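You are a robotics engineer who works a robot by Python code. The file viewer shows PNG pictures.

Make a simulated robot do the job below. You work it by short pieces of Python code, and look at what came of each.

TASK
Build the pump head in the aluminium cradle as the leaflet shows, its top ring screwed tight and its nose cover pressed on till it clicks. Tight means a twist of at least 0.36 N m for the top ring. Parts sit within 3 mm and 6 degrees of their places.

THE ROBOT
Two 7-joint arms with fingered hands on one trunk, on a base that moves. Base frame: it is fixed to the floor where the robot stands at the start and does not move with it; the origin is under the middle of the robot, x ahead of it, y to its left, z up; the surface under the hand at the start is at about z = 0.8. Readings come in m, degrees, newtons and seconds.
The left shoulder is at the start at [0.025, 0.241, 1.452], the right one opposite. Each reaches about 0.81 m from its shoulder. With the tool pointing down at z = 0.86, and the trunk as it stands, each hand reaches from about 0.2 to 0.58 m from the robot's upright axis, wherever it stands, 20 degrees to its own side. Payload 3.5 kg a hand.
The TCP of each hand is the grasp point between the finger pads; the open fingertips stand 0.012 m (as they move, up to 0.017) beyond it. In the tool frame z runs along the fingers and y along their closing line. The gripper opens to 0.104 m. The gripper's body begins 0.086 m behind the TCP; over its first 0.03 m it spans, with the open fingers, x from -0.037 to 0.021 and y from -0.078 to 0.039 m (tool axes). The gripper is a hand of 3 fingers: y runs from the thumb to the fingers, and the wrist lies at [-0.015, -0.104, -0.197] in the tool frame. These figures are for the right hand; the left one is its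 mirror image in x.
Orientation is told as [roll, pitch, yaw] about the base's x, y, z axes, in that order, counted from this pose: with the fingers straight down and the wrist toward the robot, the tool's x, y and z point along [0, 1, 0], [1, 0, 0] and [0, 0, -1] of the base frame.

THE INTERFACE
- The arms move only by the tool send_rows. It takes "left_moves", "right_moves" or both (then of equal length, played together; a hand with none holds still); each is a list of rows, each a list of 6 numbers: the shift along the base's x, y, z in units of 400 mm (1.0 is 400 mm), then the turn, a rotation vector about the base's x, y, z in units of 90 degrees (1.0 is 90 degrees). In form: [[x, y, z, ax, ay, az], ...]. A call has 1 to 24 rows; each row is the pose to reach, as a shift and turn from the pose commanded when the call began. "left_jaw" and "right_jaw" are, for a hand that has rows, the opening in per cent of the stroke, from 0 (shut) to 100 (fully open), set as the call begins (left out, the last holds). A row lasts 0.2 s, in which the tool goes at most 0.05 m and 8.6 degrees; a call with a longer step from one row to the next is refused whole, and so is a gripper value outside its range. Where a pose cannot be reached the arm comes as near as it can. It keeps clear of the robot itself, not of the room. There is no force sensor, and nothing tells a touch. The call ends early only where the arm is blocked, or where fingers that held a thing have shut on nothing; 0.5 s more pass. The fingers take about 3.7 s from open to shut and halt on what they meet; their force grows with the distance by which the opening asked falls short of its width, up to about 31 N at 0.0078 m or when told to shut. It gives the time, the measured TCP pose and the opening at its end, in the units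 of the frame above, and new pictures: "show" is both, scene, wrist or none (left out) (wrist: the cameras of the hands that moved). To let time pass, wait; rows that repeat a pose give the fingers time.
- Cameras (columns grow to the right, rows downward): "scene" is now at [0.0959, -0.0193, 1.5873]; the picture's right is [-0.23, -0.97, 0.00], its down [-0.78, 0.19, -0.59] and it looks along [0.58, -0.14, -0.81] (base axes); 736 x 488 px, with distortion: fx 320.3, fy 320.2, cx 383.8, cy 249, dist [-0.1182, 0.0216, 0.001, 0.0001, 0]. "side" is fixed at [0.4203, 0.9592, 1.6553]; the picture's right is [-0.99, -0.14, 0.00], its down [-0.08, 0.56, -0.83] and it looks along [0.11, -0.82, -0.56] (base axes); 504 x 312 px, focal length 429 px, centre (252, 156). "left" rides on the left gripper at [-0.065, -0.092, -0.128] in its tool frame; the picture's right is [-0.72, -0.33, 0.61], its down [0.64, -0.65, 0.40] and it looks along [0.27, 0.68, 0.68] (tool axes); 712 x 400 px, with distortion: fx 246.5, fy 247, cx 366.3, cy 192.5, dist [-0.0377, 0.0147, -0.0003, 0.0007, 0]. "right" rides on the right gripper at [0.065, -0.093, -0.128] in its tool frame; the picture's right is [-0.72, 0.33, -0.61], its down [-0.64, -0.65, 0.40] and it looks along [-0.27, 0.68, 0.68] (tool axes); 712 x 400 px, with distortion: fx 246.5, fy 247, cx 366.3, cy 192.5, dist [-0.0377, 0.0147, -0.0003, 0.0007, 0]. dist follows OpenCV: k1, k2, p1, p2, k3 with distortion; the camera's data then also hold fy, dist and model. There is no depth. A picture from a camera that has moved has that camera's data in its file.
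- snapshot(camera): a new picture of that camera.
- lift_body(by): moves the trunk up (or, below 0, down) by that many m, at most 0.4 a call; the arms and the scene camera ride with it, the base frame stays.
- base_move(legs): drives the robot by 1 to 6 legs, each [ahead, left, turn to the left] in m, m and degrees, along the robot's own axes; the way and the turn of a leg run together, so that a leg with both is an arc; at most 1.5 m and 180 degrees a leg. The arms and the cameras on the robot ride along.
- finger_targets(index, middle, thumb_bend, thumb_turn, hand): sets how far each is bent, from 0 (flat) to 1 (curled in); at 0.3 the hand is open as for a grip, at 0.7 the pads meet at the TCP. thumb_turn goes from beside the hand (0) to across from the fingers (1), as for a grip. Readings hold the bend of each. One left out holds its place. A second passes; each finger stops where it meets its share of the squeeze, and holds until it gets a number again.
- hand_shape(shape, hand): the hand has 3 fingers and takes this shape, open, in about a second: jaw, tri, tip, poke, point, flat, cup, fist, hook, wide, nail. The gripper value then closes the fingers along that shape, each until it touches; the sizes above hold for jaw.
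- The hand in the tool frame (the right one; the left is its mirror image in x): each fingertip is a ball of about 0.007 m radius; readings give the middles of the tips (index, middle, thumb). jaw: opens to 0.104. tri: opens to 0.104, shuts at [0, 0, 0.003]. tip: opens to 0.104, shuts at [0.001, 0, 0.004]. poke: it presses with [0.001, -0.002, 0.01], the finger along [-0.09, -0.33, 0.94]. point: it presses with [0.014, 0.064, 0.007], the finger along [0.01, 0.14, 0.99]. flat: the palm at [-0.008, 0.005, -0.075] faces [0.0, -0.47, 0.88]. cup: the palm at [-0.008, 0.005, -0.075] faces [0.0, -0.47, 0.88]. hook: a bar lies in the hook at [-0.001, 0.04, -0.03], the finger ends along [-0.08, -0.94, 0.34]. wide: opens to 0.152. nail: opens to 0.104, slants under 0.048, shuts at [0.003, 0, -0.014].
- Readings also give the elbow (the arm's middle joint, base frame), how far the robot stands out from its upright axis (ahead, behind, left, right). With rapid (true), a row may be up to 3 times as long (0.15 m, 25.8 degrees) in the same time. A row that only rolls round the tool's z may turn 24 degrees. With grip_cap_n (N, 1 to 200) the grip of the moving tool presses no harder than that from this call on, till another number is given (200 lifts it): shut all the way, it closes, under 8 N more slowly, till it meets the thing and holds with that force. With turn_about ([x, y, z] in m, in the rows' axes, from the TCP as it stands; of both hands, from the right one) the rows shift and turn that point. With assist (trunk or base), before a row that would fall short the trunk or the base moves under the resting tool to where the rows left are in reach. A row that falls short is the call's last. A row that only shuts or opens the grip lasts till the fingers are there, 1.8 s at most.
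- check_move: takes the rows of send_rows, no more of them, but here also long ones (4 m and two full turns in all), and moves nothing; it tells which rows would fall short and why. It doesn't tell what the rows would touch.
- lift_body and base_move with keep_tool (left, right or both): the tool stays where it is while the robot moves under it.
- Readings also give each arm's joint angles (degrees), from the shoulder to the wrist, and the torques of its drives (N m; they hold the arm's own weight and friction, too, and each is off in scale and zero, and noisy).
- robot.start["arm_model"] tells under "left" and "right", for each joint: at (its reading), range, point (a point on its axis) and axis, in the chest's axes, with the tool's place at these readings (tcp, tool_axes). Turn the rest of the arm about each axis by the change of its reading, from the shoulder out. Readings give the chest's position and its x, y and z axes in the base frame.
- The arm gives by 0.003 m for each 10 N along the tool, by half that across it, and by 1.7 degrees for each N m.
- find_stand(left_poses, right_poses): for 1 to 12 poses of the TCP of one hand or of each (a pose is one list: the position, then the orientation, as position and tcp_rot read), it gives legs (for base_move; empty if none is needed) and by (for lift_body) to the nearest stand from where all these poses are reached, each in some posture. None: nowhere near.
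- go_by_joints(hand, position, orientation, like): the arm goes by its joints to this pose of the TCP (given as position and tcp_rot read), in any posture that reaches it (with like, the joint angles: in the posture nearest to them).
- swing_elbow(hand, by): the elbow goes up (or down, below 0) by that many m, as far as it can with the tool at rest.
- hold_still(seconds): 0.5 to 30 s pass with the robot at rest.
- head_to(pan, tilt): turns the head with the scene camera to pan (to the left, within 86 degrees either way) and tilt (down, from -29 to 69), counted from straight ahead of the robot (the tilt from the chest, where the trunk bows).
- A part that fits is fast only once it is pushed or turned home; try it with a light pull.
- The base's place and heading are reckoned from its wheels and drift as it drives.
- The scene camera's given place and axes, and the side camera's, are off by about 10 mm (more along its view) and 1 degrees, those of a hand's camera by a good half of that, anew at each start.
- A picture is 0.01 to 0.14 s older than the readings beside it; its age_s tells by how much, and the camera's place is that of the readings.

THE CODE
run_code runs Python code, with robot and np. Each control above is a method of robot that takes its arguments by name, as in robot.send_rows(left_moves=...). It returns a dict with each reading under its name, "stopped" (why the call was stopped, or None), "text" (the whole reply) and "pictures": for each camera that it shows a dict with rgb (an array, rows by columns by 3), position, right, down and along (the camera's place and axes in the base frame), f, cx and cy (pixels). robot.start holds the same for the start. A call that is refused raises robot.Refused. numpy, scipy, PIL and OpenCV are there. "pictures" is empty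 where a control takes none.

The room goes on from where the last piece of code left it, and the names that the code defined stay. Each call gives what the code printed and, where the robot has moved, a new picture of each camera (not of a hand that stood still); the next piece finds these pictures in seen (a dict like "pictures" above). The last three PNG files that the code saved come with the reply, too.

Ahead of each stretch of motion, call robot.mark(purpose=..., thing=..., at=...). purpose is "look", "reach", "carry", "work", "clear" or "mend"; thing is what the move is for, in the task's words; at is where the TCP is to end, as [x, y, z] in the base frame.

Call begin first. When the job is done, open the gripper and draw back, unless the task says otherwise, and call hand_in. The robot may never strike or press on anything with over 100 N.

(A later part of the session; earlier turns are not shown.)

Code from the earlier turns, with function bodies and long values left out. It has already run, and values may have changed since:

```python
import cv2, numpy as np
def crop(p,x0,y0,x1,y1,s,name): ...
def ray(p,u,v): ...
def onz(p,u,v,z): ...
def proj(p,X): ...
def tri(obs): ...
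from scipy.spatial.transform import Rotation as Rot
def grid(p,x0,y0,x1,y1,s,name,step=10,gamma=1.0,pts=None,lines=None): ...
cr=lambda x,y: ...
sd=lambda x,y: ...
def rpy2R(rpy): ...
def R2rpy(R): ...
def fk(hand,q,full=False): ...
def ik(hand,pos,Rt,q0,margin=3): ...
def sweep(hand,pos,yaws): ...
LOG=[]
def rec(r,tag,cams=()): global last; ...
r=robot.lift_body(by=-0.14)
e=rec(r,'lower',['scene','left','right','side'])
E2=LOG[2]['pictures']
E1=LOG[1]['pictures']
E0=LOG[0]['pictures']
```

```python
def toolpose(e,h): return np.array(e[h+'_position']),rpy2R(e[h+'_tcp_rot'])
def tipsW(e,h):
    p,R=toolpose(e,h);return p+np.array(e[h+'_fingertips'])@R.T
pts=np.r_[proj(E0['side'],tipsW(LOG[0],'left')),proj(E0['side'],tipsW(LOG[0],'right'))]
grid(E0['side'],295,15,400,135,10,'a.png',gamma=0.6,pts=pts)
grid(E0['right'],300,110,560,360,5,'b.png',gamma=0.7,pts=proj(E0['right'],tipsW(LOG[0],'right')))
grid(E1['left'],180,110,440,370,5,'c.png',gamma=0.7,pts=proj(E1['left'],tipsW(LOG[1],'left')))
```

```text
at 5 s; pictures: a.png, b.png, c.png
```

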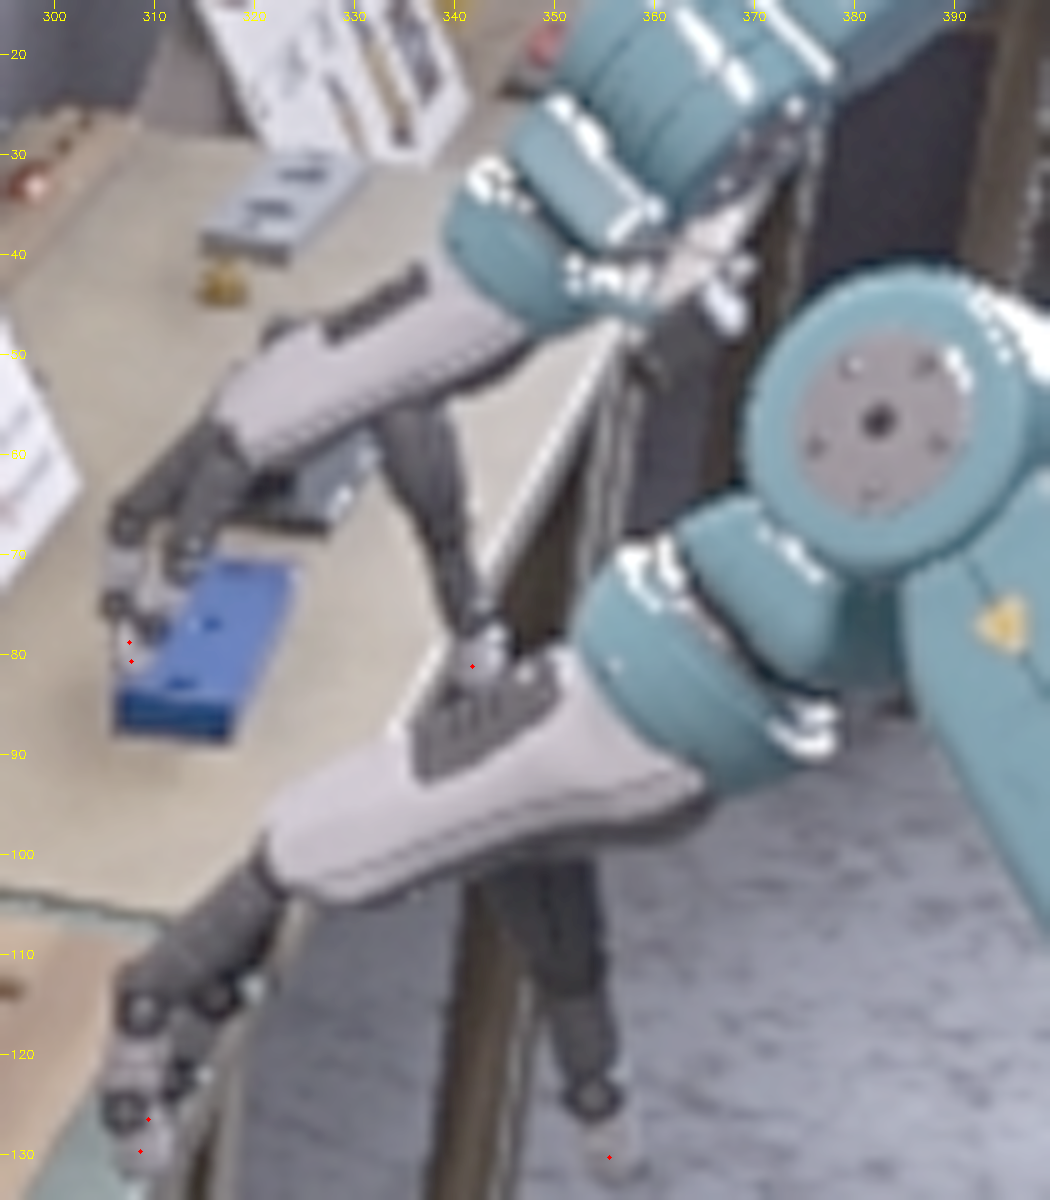

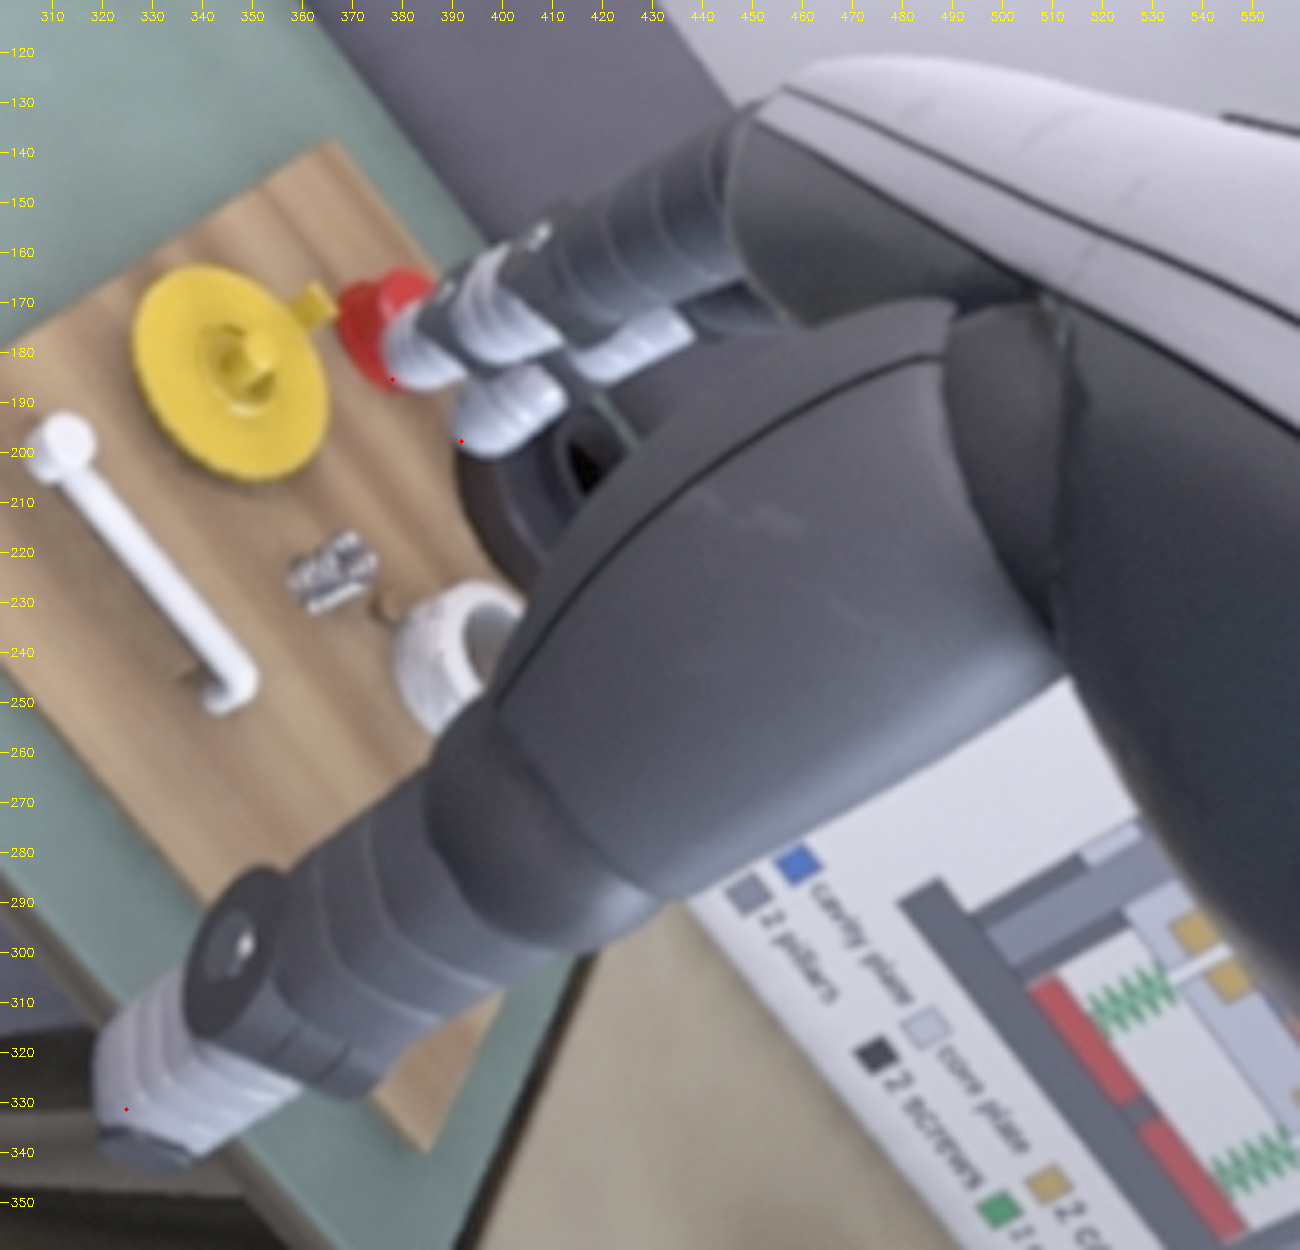

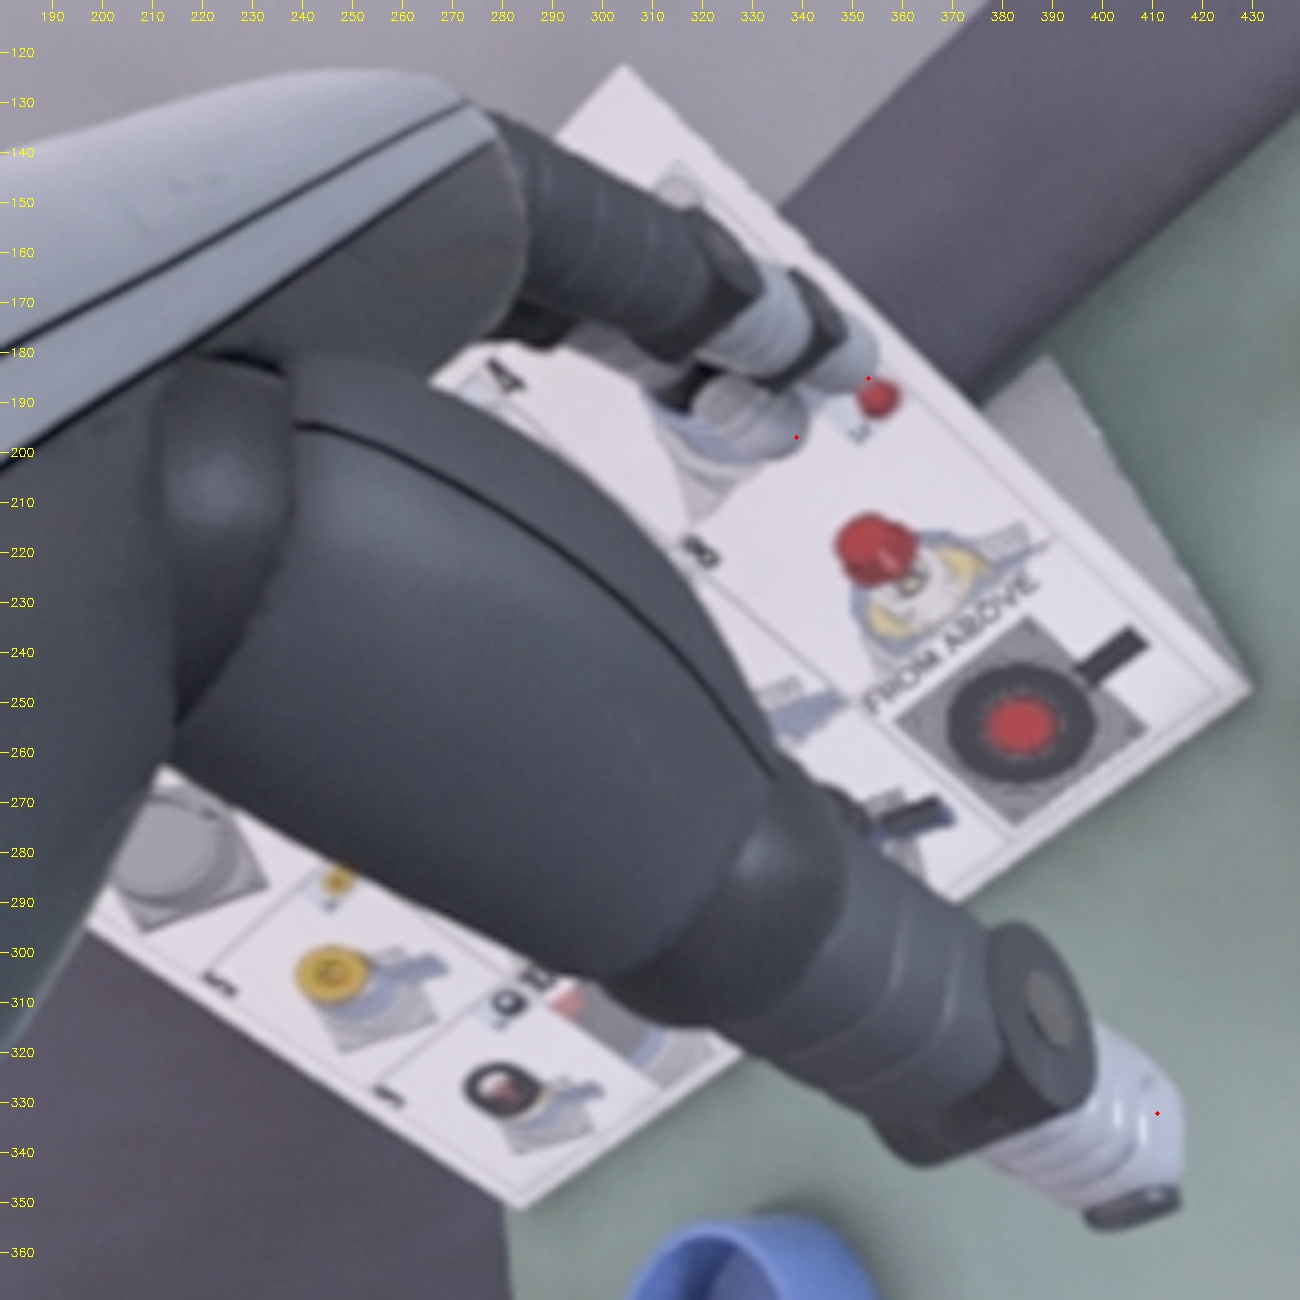

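```python
src=r'''
import numpy as np, cv2
from scipy.ndimage import map_coordinates
class TD(dict):
    used=None
    def __getitem__(s,k):
        if s.used is not None: s.used.add(k)
        return dict.__getitem__(s,k)
X=TD();PR={};BL={}
def par(n,v,sig,force=False):
    if force or n not in X: X[n]=float(v);PR[n]=(float(v),sig)
def pars(pre,force=False,**kw):
    for k,(v,s) in kw.items(): par(pre+'.'+k,v,s,force)
def v3(pre,ks='xyz'): return np.array([X[pre+'.'+k] for k in ks])
def rv(r):
    return cv2.Rodrigues(np.asarray(r,float))[0]
def Rz(a): c,s=np.cos(a),np.sin(a);return np.array([[c,-s,0],[s,c,0],[0,0,1.]])
def six(pre,st,sr,force=False):
    for k in 'xyz': par(pre+'.'+k,0,st,force)
    for k in 'abc': par(pre+'.'+k,0,np.radians(sr),force)
for c in ['left','right']: six('m'+c,0.005,0.7)
for c in ['scene','side']: six('m'+c,0.012,1.2)
pars('s0',x=(0,.01),y=(0,.01),c=(0,.02))
NOM={}
def cam(i,c):
    if (i,c) not in NOM:
        p=LOG[i]['pictures'][c];R=np.array([p['right'],p['down'],p['along']]);U,_,V=np.linalg.svd(R)
        NOM[i,c]=(U@V,np.array(p['position']),(p['f'],p.get('fy',p['f']),p['cx'],p['cy'],np.array(p.get('dist',np.zeros(5)))))
        if c!='side': six('v%d%s'%(i,c),0.0003,0.05)
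    R,t,K=NOM[i,c]
    t=t+R.T@v3('m'+c);R=rv(v3('m'+c,'abc'))@R
    if c!='side':
        n='v%d%s'%(i,c);t=t+v3(n);R=R@rv(v3(n,'abc')).T
        if i==0:
            Q=Rz(X['s0.c']);t=Q@t+[X['s0.x'],X['s0.y'],0];R=R@Q.T
    return R,t,K
def pj(C,W):
    R,t,(fx,fy,cx,cy,d)=C
    q=(np.atleast_2d(W)-t)@R.T;z=np.maximum(q[:,2],1e-3);x=q[:,0]/z;y=q[:,1]/z;r2=x*x+y*y
    k=1+d[0]*r2+d[1]*r2*r2+d[4]*r2**3
    return np.c_[fx*(x*k+2*d[2]*x*y+d[3]*(r2+2*x*x))+cx,fy*(y*k+d[2]*(r2+2*y*y)+2*d[3]*x*y)+cy]
def cp(i,c):
    R,t,K=cam(i,c);p=dict(LOG[i]['pictures'][c]);p.update(position=t,right=R[0],down=R[1],along=R[2]);return p
def addpt(key,i,c,f,uv,sig=0.6):
    cam(i,c);BL[(i,c,key)]=lambda:(pj(cam(i,c),f())[0]-uv)/sig
def solve(keys=None,free=None,it=8,verbose=True):
    keys=list(BL) if keys is None else keys
    dep={}
    for k in keys:
        X.used=set();BL[k]();dep[k]=[n for n in X.used if PR[n][1]>0 and (free is None or free(n))];X.used=None
    names=sorted(set(sum(dep.values(),[])));ix={n:j for j,n in enumerate(names)}
    for _ in range(it):
        H=np.diag([1/PR[n][1]**2 for n in names]);g=np.array([(X[n]-PR[n][0])/PR[n][1]**2 for n in names]);al=[]
        for k in keys:
            if not dep[k]: continue
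            r=BL[k]();al.append(r);w=1/(1+(r/1.5)**2);J=np.empty((len(r),len(dep[k])))
            for j,n in enumerate(dep[k]):
                o=X[n];X[n]=o+1e-6;J[:,j]=(BL[k]()-r)/1e-6;X[n]=o
            I=[ix[n] for n in dep[k]];H[np.ix_(I,I)]+=J.T@(J*w[:,None]);g[I]+=J.T@(w*r)
        d=-np.linalg.solve(H,g)
        for n in names: X[n]=X[n]+d[ix[n]]
        if np.abs(d).max()<1e-5: break
    Cv=np.linalg.inv(H)
    for n in names: SIG[n]=np.sqrt(Cv[ix[n],ix[n]])
    al=np.concatenate(al)
    if verbose: print('n',len(al),'params',len(names),'med|r|',round(float(np.median(np.abs(al))),2))
SIG={}
def show(*pre):
    for p in pre:
        o=[]
        for n in X:
            if n.startswith(p+'.'):
                k=n[len(p)+1:];m=57.2958 if k in('a','b','c') or k.startswith('ang') else 1000
                o.append('%s=%.2f(%.2f)'%(k,X[n]*m,SIG.get(n,0)*m))
        print(p,' '.join(o))
IMG={};MASK={};EDG={};EP={}
def img(i,c):
    if (i,c) not in IMG: IMG[i,c]=cv2.GaussianBlur(LOG[i]['pictures'][c]['rgb'].astype(np.float32),(0,0),0.5)
    return IMG[i,c]
def setmask(i,c,*polys):
    m=np.zeros(img(i,c).shape[:2],np.uint8)
    for p in polys: cv2.fillPoly(m,[np.array(p,np.int32)],1)
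    MASK[i,c]=m
def addedge(key,i,c,f,sig=0.5,thr=4): cam(i,c);EDG[(i,c,key)]=(f,sig,thr)
def detect(k,w=2.0):
    i,c,_=k;f,sig,thr=EDG[k];C=cam(i,c);uv=pj(C,f(C[1]));im=img(i,c)
    T=np.gradient(uv,axis=0);sp=np.linalg.norm(T,axis=1);T/=np.maximum(sp,1e-9)[:,None];N=np.c_[-T[:,1],T[:,0]]
    s=np.arange(-w-1,w+1.01,0.25)
    ok=(uv[:,0]>w+2)&(uv[:,1]>w+2)&(uv[:,0]<im.shape[1]-w-3)&(uv[:,1]<im.shape[0]-w-3)
    if (i,c) in MASK:
        q=np.clip(np.round(uv),0,[im.shape[1]-1,im.shape[0]-1]).astype(int);ok&=MASK[i,c][q[:,1],q[:,0]]==0
    idx=np.where(ok)[0];I=[];M=[]
    if len(idx):
        prof=0
        for dt in(-.7,0,.7):
            Q=uv[idx,None,:]+N[idx,None,:]*s[None,:,None]+T[idx,None,:]*dt
            prof=prof+cv2.remap(im,Q[...,0].astype(np.float32),Q[...,1].astype(np.float32),cv2.INTER_CUBIC)/3
        G=np.linalg.norm(prof[:,4:]-prof[:,:-4],axis=2)/1.73;ss=s[2:-2]
        for g,j in zip(G,idx):
            pk=np.where((g[1:-1]>g[:-2])&(g[1:-1]>=g[2:])&(g[1:-1]>thr))[0]+1
            if not len(pk): continue
            b=pk[np.argmax(g[pk]*np.exp(-.5*(ss[pk]/(w*.8))**2))]
            o=ss[b]+.25*.5*(g[b-1]-g[b+1])/(g[b-1]-2*g[b]+g[b+1]);I.append(j);M.append(uv[j]+o*N[j])
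    if len(I)<2: BL.pop(k,None);EP.pop(k,None);return
    I=np.array(I);M=np.array(M);Nn=N[I];EP[k]=M
    sg=sig*np.sqrt(np.maximum(1,2.5/np.maximum(sp[I],.05)))
    def res():
        C=cam(i,c);return np.sum((pj(C,f(C[1])[I])-M)*Nn,1)/sg
    res.sg=sg
    BL[k]=res
def fit(sel=None,ws=(2,1.2),free=None,allblocks=True):
    ks=[k for k in EDG if sel is None or sel(k)]
    for w in ws:
        for k in ks: detect(k,w)
        solve(None if allblocks else [k for k in BL if sel(k)],free,it=5)
def rep(sel=None):
    for k in BL:
        if sel is None or sel(k):
            r=BL[k]()*getattr(BL[k],'sg',.6);print(k,len(r),'mean %.2f rms %.2f'%(r.mean(),np.sqrt((r**2).mean())))
def drop(sel):
    for D in(BL,EDG,EP):
        for k in [k for k in D if sel(k)]: D.pop(k)
def view(i,c,box,s,name,sel=None,gamma=.8,extra=(),dots=True):
    C=cam(i,c);ks=[k for k in EDG if k[:2]==(i,c) and (sel is None or sel(k))]
    L=[np.clip(pj(C,EDG[k][0](C[1])),-500,1500) for k in ks]+[np.clip(pj(C,e(C[1]) if callable(e) else e),-500,1500) for e in extra]
    pts=[q for k in ks if k in EP for q in EP[k]] if dots else None
    return grid(LOG[i]['pictures'][c],*box,s,name,gamma=gamma,lines=L,pts=pts)
def val(e):
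    if callable(e): return e()
    if isinstance(e,str): return -X[e[1:]] if e[0]=='-' else X[e]
    if isinstance(e,tuple): return sum(val(q) for q in e)
    return e
def pose(o):
    if callable(o): return o()
    R=Rz(X[o+'.c']) if o+'.c' in X else np.eye(3)
    if o+'.a' in X: R=rv([X[o+'.a'],X[o+'.b'],0])@R
    z=X[o+'.z'] if o+'.z' in X else val(ZOF[o])
    return R,np.array([X[o+'.x'],X[o+'.y'],z])
ZOF={}
def pt(o,p):
    def f(ct=None):
        R,t=pose(o);return R@np.array([val(e) for e in p])+t
    return f
def seg(o,p,q,n=14,m=0.08):
    u=np.linspace(m,1-m,n)[:,None];a=pt(o,p);b=pt(o,q)
    return lambda ct:a()*(1-u)+b()*u
def circ(o,r,z,a0=0,a1=360,n=None,rel=False,c=(0,0)):
    n=n or max(6,int(abs(a1-a0)/5));an=np.radians(np.linspace(a0,a1,n))
    def f(ct):
        R,t=pose(o);c0=np.array([val(c[0]),val(c[1]),val(z)]);a=an
        if rel: d=R.T@(ct-t)-c0;a=an+np.arctan2(d[1],d[0])
        return (c0+val(r)*np.c_[np.cos(a),np.sin(a),0*a])@R.T+t
    return f
def sil(o,r,z0,z1,side,n=8,c=(0,0)):
    u=np.linspace(.1,.9,n)
    def f(ct):
        R,t=pose(o);c0=np.array([val(c[0]),val(c[1]),0]);d=R.T@(ct-t)-c0;rr=val(r)
        a=np.arctan2(d[1],d[0])+side*np.arccos(min(1,rr/np.hypot(d[0],d[1])))
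        return (c0+np.c_[rr*np.cos(a)+0*u,rr*np.sin(a)+0*u,val(z0)*(1-u)+val(z1)*u])@R.T+t
    return f
def sph(f0,r,a0=0,a1=360,n=24):
    an=np.radians(np.linspace(a0,a1,n))
    def f(ct):
        c=f0();d=ct-c;D=np.linalg.norm(d);d/=D;rr=val(r);u=np.cross([0,0,1.],d);u/=np.linalg.norm(u);v=np.cross(d,u)
        return c+d*rr*rr/D+rr*np.sqrt(1-(rr/D)**2)*(np.cos(an)[:,None]*u+np.sin(an)[:,None]*v)
    return f
def rod(o,p,q,r,side,n=20):
    u=np.linspace(0,1,n)[:,None];a=pt(o,p);b=pt(o,q)
    def f(ct):
        A=a();B=b();e=(B-A)/np.linalg.norm(B-A);d=ct-A;d-=e*(d@e);D=np.linalg.norm(d);d/=D;rr=val(r)
        return A*(1-u)+B*u+rr*(d*rr/D+side*np.cross(e,d)*np.sqrt(1-(rr/D)**2))
    return f
'''
open('ba.py','w').write(src);exec(src)
par('T.z',0.804,.02)
pars('cr',x=(.607,.02),y=(-.214,.02),c=(np.radians(-104.3),.1),w=(.064,.01),hp=(.004,.002),h=(.022,.01),hf=(.012,.01),ri=(.051,.01),ro=(.061,.01),nw=(.009,.005),s=(.055,.01));ZOF['cr']='T.z'
# cradle local x = notch direction, local y = away from the robot
cc=dict(FL=('-cr.w','-cr.w'),FR=('cr.w','-cr.w'),BR=('cr.w','cr.w'),BL=('-cr.w','cr.w'))
obs={'FL':[(0,'scene',cr(42,622)),(0,'right',(179.3,65.5)),(0,'left',(467.5,154.5)),(0,'side',sd(603,878)),(2,'left',(452.5,318.3))],
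'FR':[(0,'scene',cr(352,625)),(0,'right',(233.2,130.5)),(0,'left',(539,116)),(0,'side',sd(722,688)),(2,'left',(573.3,245))],
'BR':[(0,'scene',cr(328,380)),(0,'right',(288,111)),(0,'left',(502,77.5)),(2,'left',(481,160.5)),(1,'right',(86.3,85.7))],
'BL':[(0,'scene',cr(42,380)),(0,'left',(445.5,113.5)),(0,'side',sd(277,800)),(2,'left',(400,223.5))]}
for k,o in obs.items():
    for i,c,uv in o: addpt('p.cr'+k,i,c,pt('cr',cc[k]+('cr.hp',)),np.array(uv))
def freept(n,o,sig=.6):
    if n+'.x' not in X:
        W=tri([(cp(i,c),*uv) for i,c,uv in o])[0];pars(n,x=(W[0],.1),y=(W[1],.1),z=(W[2],.1))
    for i,c,uv in o: addpt('p.'+n,i,c,lambda n=n:v3(n),np.array(uv),sig)
freept('lTR',[(1,'left',(304.3,122.3)),(0,'scene',(380.6,136.6)),(0,'side',(166.3,96.6)),(2,'scene',(300.9,169.6)),(2,'left',(209,49.5))])
freept('lBR',[(1,'left',(430,247.3)),(0,'right',(247.3,52.7)),(0,'left',(437.1,115)),(0,'scene',(380.9,235.8)),(0,'side',(215,175.4))])
freept('lBL',[(1,'left',(283.7,351.3)),(0,'scene',(250.8,235.6)),(0,'side',(143,267.5)),(2,'scene',(147.8,339.3))])
freept('lTL',[(0,'left',(236.3,113.4)),(0,'scene',(235.6,139.6)),(0,'side',(71.3,171.6))])
freept('bFL',[(0,'scene',cr(665,705)),(0,'right',(266.5,202.2)),(0,'side',sd(908,543)),(0,'left',(648,80.5)),(1,'right',(28,258))])
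freept('bBL',[(0,'scene',cr(567,133)),(0,'right',(365.7,137.4)),(0,'side',sd(203,397)),(1,'right',(253,107)),(2,'right',(285,45)),(1,'left',(505,104)),(2,'left',(485,45))],1.0)
freept('tab1',[(1,'right',(235,154.5)),(2,'right',(269.3,85.3)),(0,'right',(363,166))])
freept('tab2',[(1,'right',(244,163.3)),(2,'right',(281.5,96.5))])
freept('cv1',[(1,'right',(125,30.5)),(2,'left',(408.5,143.8)),(0,'right',(306.5,80.3))])
freept('cv2',[(1,'right',(172,47.8)),(2,'left',(418.7,114.8)),(0,'right',(326.3,91.7))])
solve(it=15);show('mleft','mright','mscene','mside','s0','T','cr','lTR','lBR','lBL','lTL','bFL','bBL','cv1','cv2','tab1','tab2')
for i in range(3):
  for h in['left','right']:
    p,R=toolpose(LOG[i],h);Rc,t,_=NOM[i,h];print(i,h,R.T@(t-p),(Rc@R).ravel())
```

```text
n 118 params 111 med|r| 0.25
mleft x=-1.23(3.49) y=-1.85(3.43) z=4.37(3.34) a=1.02(0.29) b=-0.27(0.28) c=0.77(0.29)
mright x=-2.09(3.63) y=2.36(3.75) z=-2.15(3.51) a=-0.20(0.36) b=-0.36(0.26) c=-0.06(0.33)
mscene x=7.22(4.90) y=-1.25(5.01) z=-17.04(4.25) a=0.20(0.31) b=0.56(0.32) c=0.29(0.35)
mside x=-7.49(9.02) y=0.16(8.36) z=3.83(8.30) a=-0.28(0.32) b=-0.37(0.36) c=-0.64(0.45)
s0 x=-2.13(2.14) y=3.91(2.69) c=-0.98(0.18)
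T z=806.02(4.35)
cr x=602.50(3.90) y=-218.63(3.56) c=-104.52(0.41) w=64.44(0.48) hp=4.02(1.99) h=22.00(0.00) hf=12.00(0.00) ri=51.00(0.00) ro=61.00(0.00) nw=9.00(0.00) s=55.00(0.00)
lTR x=842.91(4.13) y=-197.48(4.17) z=1069.21(3.70)
lBR x=698.36(4.35) y=-160.77(3.84) z=807.82(4.16)
lBL x=803.99(5.64) y=247.50(4.84) z=806.81(4.70)
lTL x=948.08(5.56) y=210.47(5.39) z=1070.10(4.58)
bFL x=457.87(3.66) y=-378.58(3.53) z=807.54(4.23)
bBL x=768.32(4.78) y=-459.86(4.27) z=810.49(3.98)
cv1 x=759.32(4.71) y=-270.89(3.98) z=815.47(4.15)
cv2 x=782.10(4.82) y=-318.73(4.09) z=815.15(4.14)
tab1 x=635.43(4.64) y=-476.73(3.87) z=845.39(4.31)
tab2 x=627.00(5.03) y=-491.87(3.89) z=849.11(4.74)
0 left [-0.0654 -0.0927 -0.129 ] [-0.7194 -0.3274  0.6126  0.6409 -0.6529  0.4037  0.2677  0.6831  0.6795]
0 right [ 0.0652 -0.0921 -0.1302] [-0.7206  0.3274 -0.6112 -0.6405 -0.6519  0.406  -0.2655  0.684   0.6794]
1 left [-0.0654 -0.0916 -0.1285] [-0.7191 -0.3269  0.6132  0.6407 -0.6535  0.403   0.269   0.6827  0.6794]
1 right [ 0.0657 -0.0917 -0.1283] [-0.7172  0.3267 -0.6155 -0.6426 -0.6517  0.4029 -0.2695  0.6845  0.6774]
2 left [-0.0666 -0.0924 -0.1284] [-0.7189 -0.3262  0.6138  0.6413 -0.652   0.4045  0.2683  0.6844  0.6779]
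2 right [ 0.0661 -0.0923 -0.129 ] [-0.7178  0.3262 -0.6151 -0.6416 -0.6529  0.4025 -0.2703  0.6836  0.678 ]
at 5 s; pictures: none, as the robot has not moved
```

```python
mR=[(712,165),(600,135),(470,115),(440,130),(385,160),(372,180),(390,204),(410,208),(385,255),(335,285),(314,320),(322,348),(350,345),(385,330),(440,295),(508,250),(540,315),(650,400),(712,400)]
mL=[(0,170),(120,138),(260,118),(290,130),(345,160),(360,182),(340,204),(312,205),(345,265),(398,292),(421,325),(418,360),(385,358),(300,314),(215,268),(160,345),(60,400),(0,400)]
for i in range(3): setmask(i,'right',mR);setmask(i,'left',mL,[(520,400),(560,340),(712,330),(712,400)])
for i,dy in[(0,0),(1,0),(2,10)]:
    setmask(i,'scene',[(318,252+dy),(355,252+dy),(372,296+dy),(418,298+dy),(420,328+dy),(372,326+dy),(345,360+dy),(270,450),(130,488),(200,420+dy),(280,320+dy),(290,285+dy)],[(526,222+dy),(736,215),(736,300+dy),(552,298+dy)])
def add_cradle(i,c,inner=True,plate=True):
    if inner: addedge('cr.in',i,c,circ('cr','cr.ri','cr.h',14,346))
    addedge('cr.outN',i,c,circ('cr','cr.ro','cr.h',14,346))
    if plate:
        C=cam(i,c);R,t=pose('cr');d=R.T@(C[1]-t)
        for nm,a,b,nrm in[('F','FL','FR',(0,-1)),('R','FR','BR',(1,0)),('B','BR','BL',(0,1)),('L','BL','FL',(-1,0))]:
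            if d[:2]@nrm>0.0: addedge('cr.e'+nm,i,c,seg('cr',cc[a]+('cr.hp',),cc[b]+('cr.hp',),20),sig=1.2)
for i,c in[(0,'left'),(0,'right'),(1,'left'),(2,'left'),(1,'right'),(0,'scene'),(1,'scene'),(2,'scene'),(0,'side')]: add_cradle(i,c,plate=False)
for i,c in[(1,'left'),(2,'left'),(0,'right')]:
    addedge('cr.floor',i,c,circ('cr','cr.ri','cr.hf',125,235,rel=True),sig=1)
    addedge('cr.foot',i,c,circ('cr','cr.ro','cr.hp',-45,45,rel=True),sig=1)
addedge('cr.foot',1,'right',circ('cr','cr.ro','cr.hp',15,70),sig=1)
xi=lambda:np.sqrt(X['cr.ri']**2-X['cr.nw']**2);xo=lambda:np.sqrt(X['cr.ro']**2-X['cr.nw']**2)
addpt('p.n1',2,'left',pt('cr',(xi,'cr.nw','cr.h')),np.array([494.5,189]))
addpt('p.n2',2,'left',pt('cr',(xo,'cr.nw','cr.h')),np.array([502.3,182.7]))
addpt('p.n3',2,'left',pt('cr',(xi,'-cr.nw','cr.h')),np.array([509.3,203.3]))
addpt('p.n4',2,'left',pt('cr',(xo,'-cr.nw','cr.h')),np.array([517.7,197]))
addpt('p.n2',1,'right',pt('cr',(xo,'cr.nw','cr.h')),np.array([11.5,81.7]))
addpt('p.n2f',1,'right',pt('cr',(xo,'cr.nw','cr.hf')),np.array([16.5,90]))
fit(ws=(4,2.5,1.5));show('mleft','mright','T','cr')
view(2,'left',(390,150,590,325),6,'a.png');view(1,'right',(0,0,120,125),6,'b.png');view(1,'left',(430,190,590,330),6,'c.png');
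```

```text
n 1175 params 122 med|r| 0.9
n 1173 params 122 med|r| 0.37
n 1148 params 122 med|r| 0.29
mleft x=-0.64(3.30) y=-3.11(3.33) z=5.09(3.30) a=1.04(0.24) b=-0.44(0.18) c=0.66(0.26)
mright x=-1.99(3.43) y=2.17(3.50) z=-2.60(3.41) a=-0.10(0.26) b=-0.45(0.21) c=0.03(0.27)
T z=807.59(4.01)
cr x=602.27(3.38) y=-219.61(3.42) c=-104.63(0.38) w=64.16(0.30) hp=3.67(1.92) h=27.30(1.94) hf=15.77(1.97) ri=50.68(0.20) ro=59.93(0.23) nw=10.63(0.24) s=55.00(0.00)
at 5 s; pictures: a.png, b.png, c.png
```

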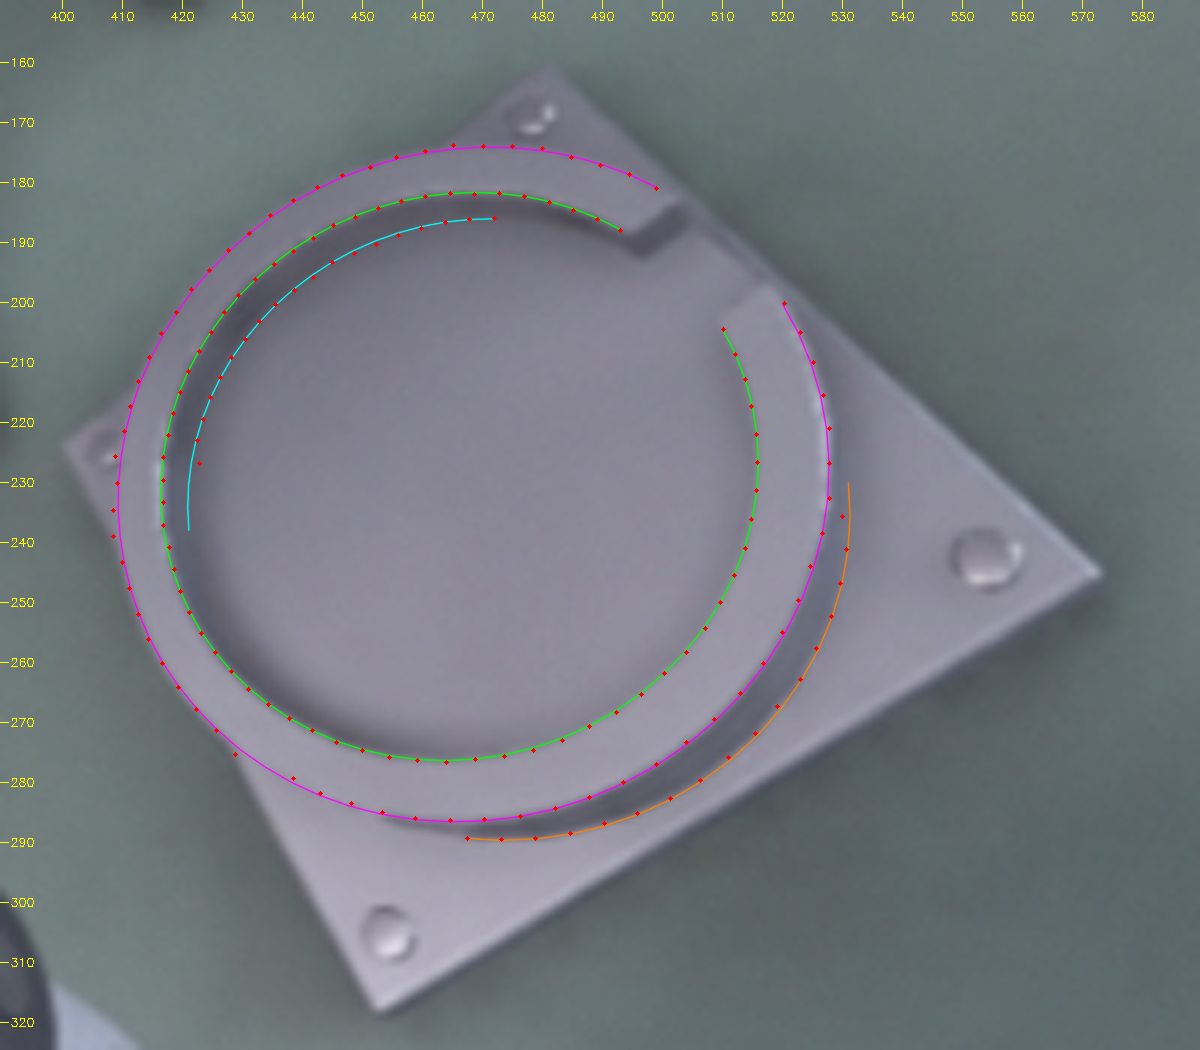

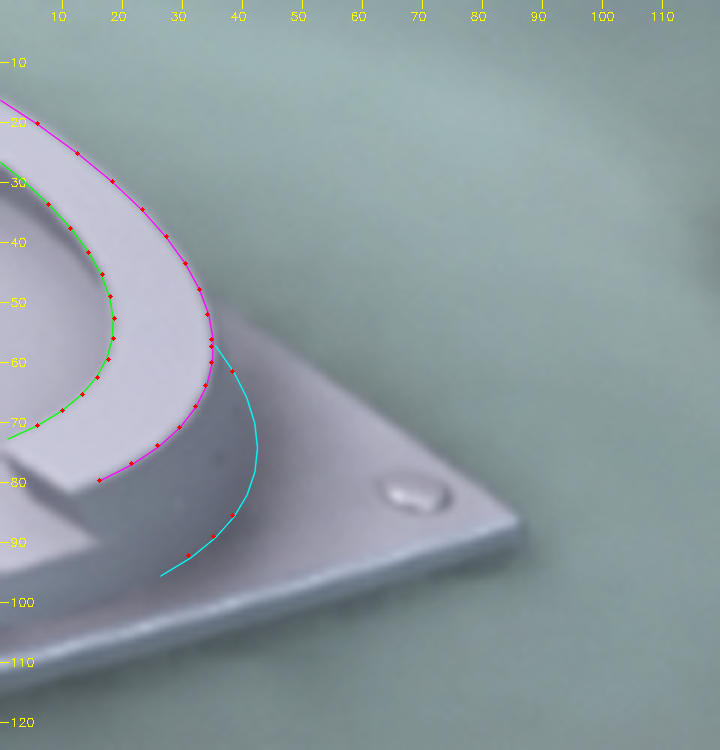

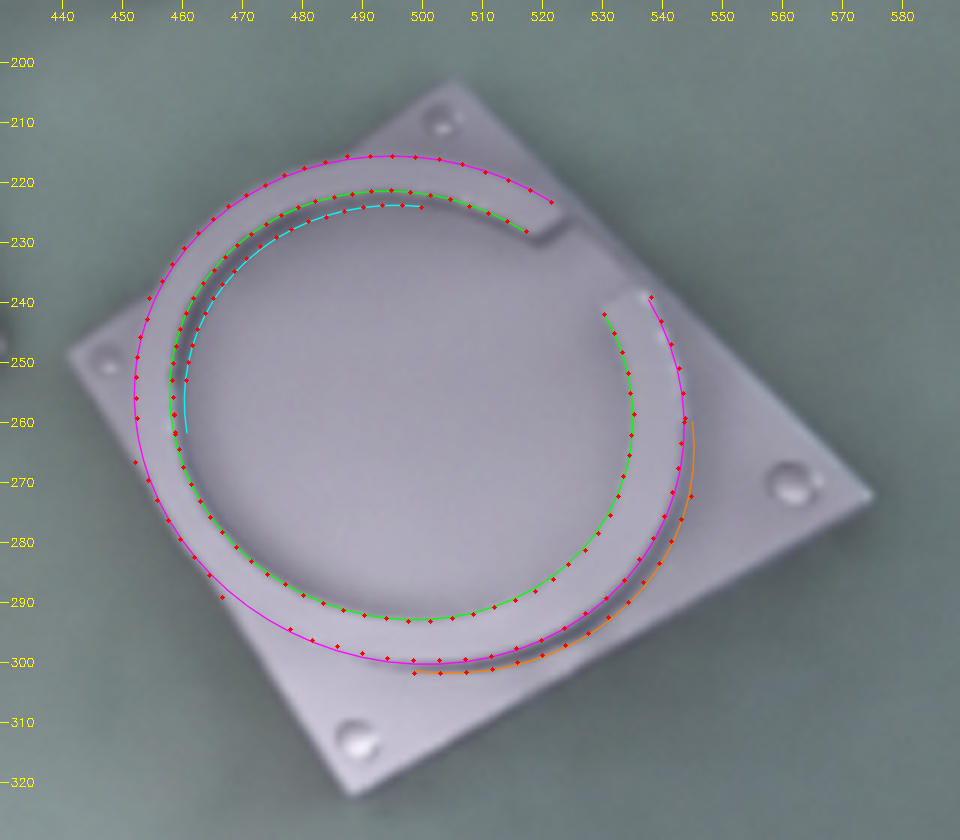

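```python
for k,(a,b),u1,u2 in[('FL',('-cr.s','-cr.s'),(489,313),(454.3,305.3)),('FR',('cr.s','-cr.s'),(561.7,270.3),(554,242.8)),('BR',('cr.s','cr.s'),(503.3,209.7),(478,168.8)),('BL',('-cr.s','cr.s'),(447.7,249.5),(407.5,224.5))]:
    par('cr.hs',.005,.003)
    addpt('p.s'+k,1,'left',pt('cr',(a,b,'cr.hs')),np.array(u1));addpt('p.s'+k,2,'left',pt('cr',(a,b,'cr.hs')),np.array(u2))
addpt('p.sBR',1,'right',pt('cr',('cr.s','cr.s','cr.hs')),np.array([69,81.7]))
W=tri([(cp(2,'scene'),192.5,373),(cp(0,'side'),204.5,233.3)]);print(W)
N=tri([(cp(2,'scene'),144.5,392.5),(cp(0,'side'),191,269.5)]);print(N)
W=W[0];N=N[0]
pars('b0',x=(W[0],.02),y=(W[1],.02),c=(np.arctan2(*(N-W)[[1,0]]),.2));ZOF['b0']='T.z'
pars('B',ro=(.049,.01),ri=(.046,.01),h=(W[2]-X['T.z'],.02),L=(np.linalg.norm((N-W)[:2]),.02),nw=(.009,.004),nh=(N[2]-X['T.z'],.02))
for i,c in[(2,'scene'),(0,'scene'),(0,'side'),(1,'left'),(2,'left')]:
    addedge('b0.top',i,c,circ('b0','B.ro','B.h',100,260,rel=True))
    addedge('b0.bot',i,c,circ('b0','B.ro',0,-80,80,rel=True))
    for s_ in(-1,1): addedge('b0.s%d'%s_,i,c,sil('b0','B.ro',0,'B.h',s_))
addpt('p.bn1',2,'scene',pt('b0',('B.L','-B.nw','B.nh')),np.array([144.3,388.5]));addpt('p.bn2',2,'scene',pt('b0',('B.L','B.nw','B.nh')),np.array([144.3,396.5]))
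addpt('p.bn1',0,'side',pt('b0',('B.L','-B.nw','B.nh')),np.array([187,269.3]));addpt('p.bn2',0,'side',pt('b0',('B.L','B.nw','B.nh')),np.array([194.5,270.3]))
fit(lambda k:k[2].startswith('b0'),ws=(4,2.5,1.5));show('mleft','T','cr','b0','B')
view(2,'scene',(135,335,240,410),9,'a.png');view(2,'left',(215,340,310,400),8,'b.png');view(0,'side',(175,210,240,285),10,'c.png');
from scipy.interpolate import PchipInterpolator,CubicSpline
def slerp(Ra,Rb,u): return Rot.from_rotvec(Rot.from_matrix(Rb@Ra.T).as_rotvec()*u).as_matrix()@Ra
CMD={h:toolpose(LOG[2],h) for h in['left','right']}
def mkrows(h,wps,v=0.03,w=7.5,n=None,ease=True):
    """wps: list of (pos, rpy or R). smooth path from the commanded pose"""
    p0,Ra=CMD[h];Ps=[p0];Rs=[Ra]
    for p,o in wps: Ps.append(np.array(p,float));Rs.append(Rs[-1] if o is None else (np.array(o) if np.ndim(o)==2 else rpy2R(o)))
    cost=[max(np.linalg.norm(Ps[k+1]-Ps[k])/v,np.degrees(Rot.from_matrix(Rs[k+1]@Rs[k].T).magnitude())/w,1e-3) for k in range(len(wps))]
    T=np.r_[0,np.cumsum(cost)];n=n or int(np.clip(np.ceil(T[-1]+(1 if ease else 0)),1,24))
    wt=np.ones(n)
    if ease and n>2: wt[0]=wt[-1]=.5
    tt=np.cumsum(wt)/wt.sum()*T[-1];sp=PchipInterpolator(T,np.array(Ps));rows=[]
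    for t in tt:
        k=min(np.searchsorted(T,t,side='right')-1,len(wps)-1);R=slerp(Rs[k],Rs[k+1],(t-T[k])/cost[k])
        rows.append(list(map(float,np.r_[(sp(t)-p0)/.4,Rot.from_matrix(R@Ra.T).as_rotvec(degrees=True)/90])))
    return rows,(Ps[-1],Rs[-1])
def brief(r,h):
    print('t',r['time_s'],'pos',r[h+'_position'],'rot',r[h+'_tcp_rot'],'w',r[h+'_grip_width'],'bend',r[h+'_bend']);print(' tips',r[h+'_fingertips'],'\n q',r[h+'_joint angles'],'tau',r[h+'_joint torques'],'chest',r['chest position'])
    print(' cmd',CMD[h][0],np.round(R2rpy(CMD[h][1]),1))
def go(h,wps,tag='',jaw=None,cams=None,v=0.03,w=7.5,n=None,ease=True,hold=0,**kw):
    rows,end=mkrows(h,wps,v,w,n,ease);rows+= [rows[-1]]*hold
    a={h+'_moves':rows}
    if jaw is not None: a[h+'_jaw']=jaw
    r=robot.send_rows(**a,**kw)
    if r.get('stopped'): print(r['text']);CMD[h]=toolpose(r,h)
    else: CMD[h]=end
    e=rec(r,tag,[h,'scene','side'] if cams is None else cams);brief(r,h)
    ex=[l for l in r['text'].split('\n') if not l.startswith(('left_','right_','time_s','trunk','robot x','stands','chest','head'))]
    if ex: print(ex)
    return e
def chk(h,wps,**kw):
    rows,_=mkrows(h,wps,**kw);print(robot.check_move(**{h+'_moves':rows})['text'])
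chk('left',[([0.615,0.0,0.96],[0,0,-80]),([X['b0.x'],X['b0.y'],0.90],[0,0,-148])])
```

```text
(array([0.6625, 0.1445, 0.8442]), [array([-0. , -0.1]), array([0.1, 0. ])])
(array([0.6751, 0.2543, 0.8244]), [array([0.1, 0.5]), array([-0.4, -0.2])])
n 1494 params 132 med|r| 0.33
n 1497 params 132 med|r| 0.32
n 1491 params 132 med|r| 0.31
mleft x=-0.53(3.26) y=-2.51(3.26) z=4.68(3.23) a=1.21(0.22) b=-0.37(0.17) c=0.73(0.24)
T z=803.74(3.57)
cr x=601.51(3.29) y=-218.47(3.34) c=-104.49(0.35) w=64.14(0.29) hp=7.09(0.85) h=30.86(0.81) hf=19.31(0.87) ri=50.68(0.19) ro=59.92(0.22) nw=10.62(0.24) s=55.12(0.25) hs=7.50(0.95)
b0 x=661.59(4.00) y=144.48(3.61) c=83.46(0.55)
B ro=48.99(0.24) ri=46.00(0.00) h=38.93(0.48) L=111.57(0.89) nw=8.64(0.74) nh=22.64(1.22)
every row is in reach
left fingertips at the last pose, as now bent (base frame): [[0.61, 0.118, 0.896], [0.618, 0.104, 0.895], [0.712, 0.175, 0.897]]
at 5 s; pictures: scene, side, a.png, b.png, c.png
```

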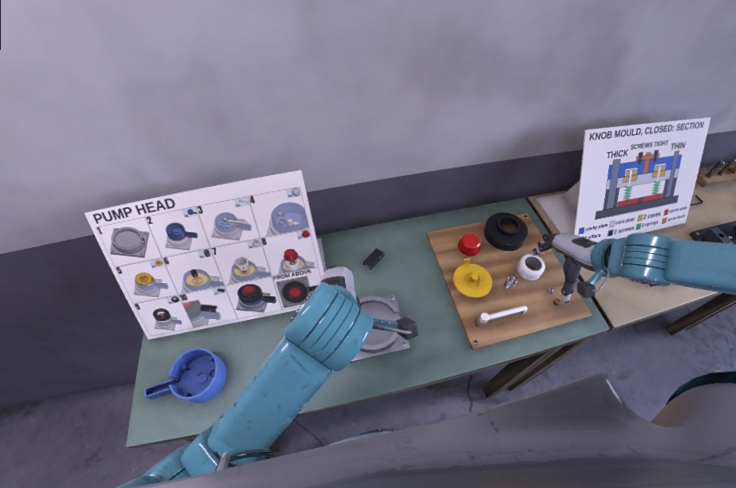

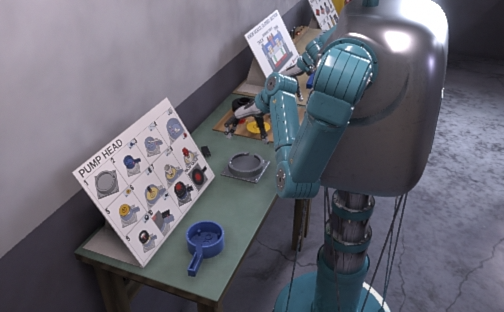

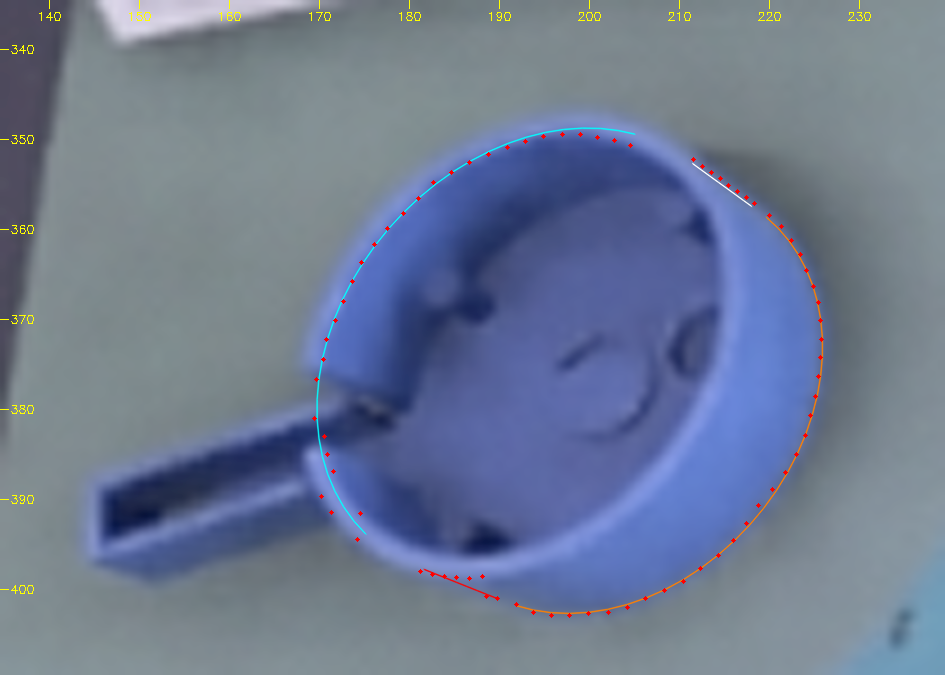

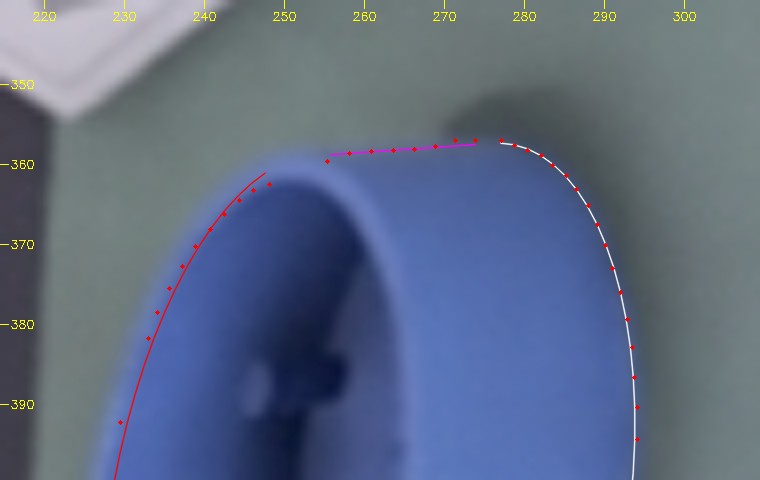

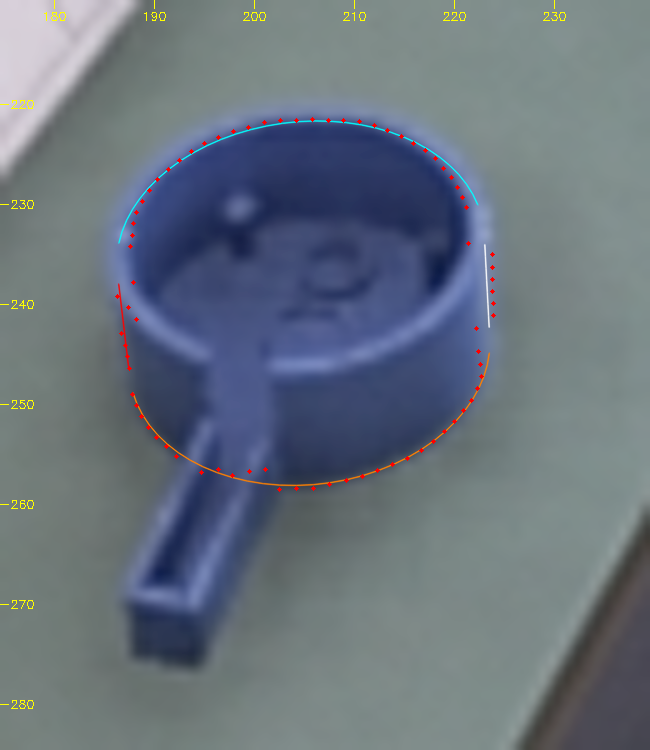

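```python
robot.mark(purpose='reach',thing='pump body',at=[0.662,0.145,0.83])
r=robot.hand_shape(shape='wide',hand='left');brief(r,'left')
e=go('left',[([0.62,0.0,0.945],[0,0,-82])],'L half way',v=0.04,w=8)
```

```text
t 6.1 pos [0.5863, -0.1668, 0.9568] rot [0.1, 0.0, -15.0] w 0.1512 bend [0.15, 0.17, 0.0, 1.0]
 tips [[-0.0054, 0.0818, -0.0139], [0.0111, 0.082, -0.0125], [-0.0011, -0.0833, -0.0137]] 
 q [15.7, -0.3, -55.7, 117.8, -20.8, -102.7, 48.3] tau [8.26, -5.84, 1.31, 6.16, -0.3, 0.61, 0.02] chest [0.2762, -0.0701, 1.312]
 cmd [ 0.5855 -0.167   0.9573] [  0.   0. -15.]
# 3 L half way stopped: None
t 8.6 pos [0.6203, -0.0011, 0.9438] rot [-0.1, -0.2, -82.2] w 0.1517 bend [0.14, 0.16, 0.0, 1.0]
 tips [[-0.0061, 0.0821, -0.0147], [0.0109, 0.083, -0.0131], [0.0001, -0.083, -0.0152]] 
 q [19.3, 50.7, -39.0, 125.3, 60.0, -62.6, -17.7] tau [9.97, 6.31, 4.93, 4.23, 0.16, 0.79, 0.0] chest [0.2762, -0.0701, 1.312]
 cmd [0.62  0.    0.945] [  0.   0. -82.]
["left joints allow a turn about the tool's z of: [200.0, -120.0]"]
at 9 s; pictures: scene, left, side
```

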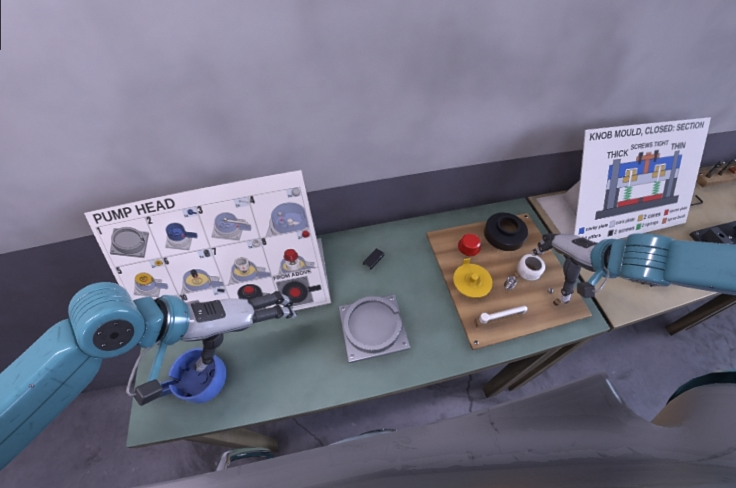

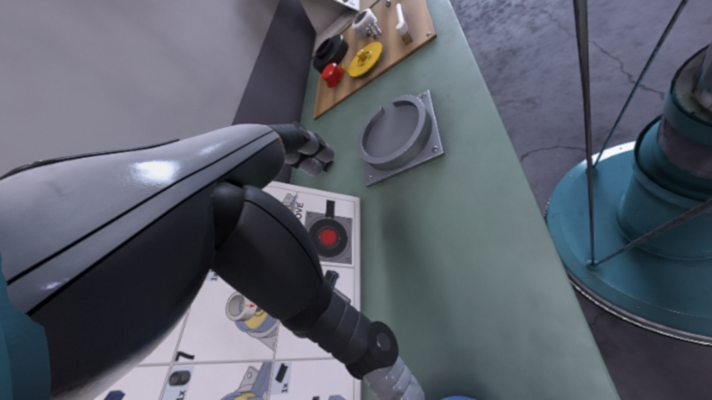

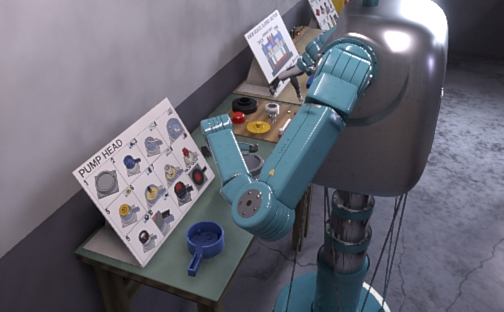

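```python
e=go('left',[([0.6625,0.145,0.895],[0,0,-148])],'L above body',v=0.04,w=8)
add_cradle(3,'left',plate=False);add_cradle(3,'scene',plate=False);add_cradle(4,'left',plate=False)
view(3,'left',(290,0,460,210),6,'a.png');grid(LOG[4]['pictures']['left'],300,150,560,400,5,'b.png',gamma=.7)
grid(LOG[3]['pictures']['left'],100,180,380,400,5,'c.png',step=0);
```

```text
# 4 L above body stopped: None
t 11.1 pos [0.663, 0.1418, 0.8928] rot [0.1, -0.3, -147.9] w 0.1517 bend [0.14, 0.16, 0.0, 1.0]
 tips [[-0.0061, 0.0821, -0.0147], [0.0109, 0.083, -0.0131], [0.0001, -0.083, -0.0152]] 
 q [34.8, 51.6, -46.2, 87.2, 93.3, -94.1, -109.9] tau [12.07, 8.29, 6.14, 3.49, 0.38, -0.27, -0.03] chest [0.2763, -0.0702, 1.312]
 cmd [0.6625 0.145  0.895 ] [   0.    0. -148.]
["left joints allow a turn about the tool's z of: [100.0, -230.0]"]
at 11 s; pictures: scene, left, side, a.png, b.png, c.png
```

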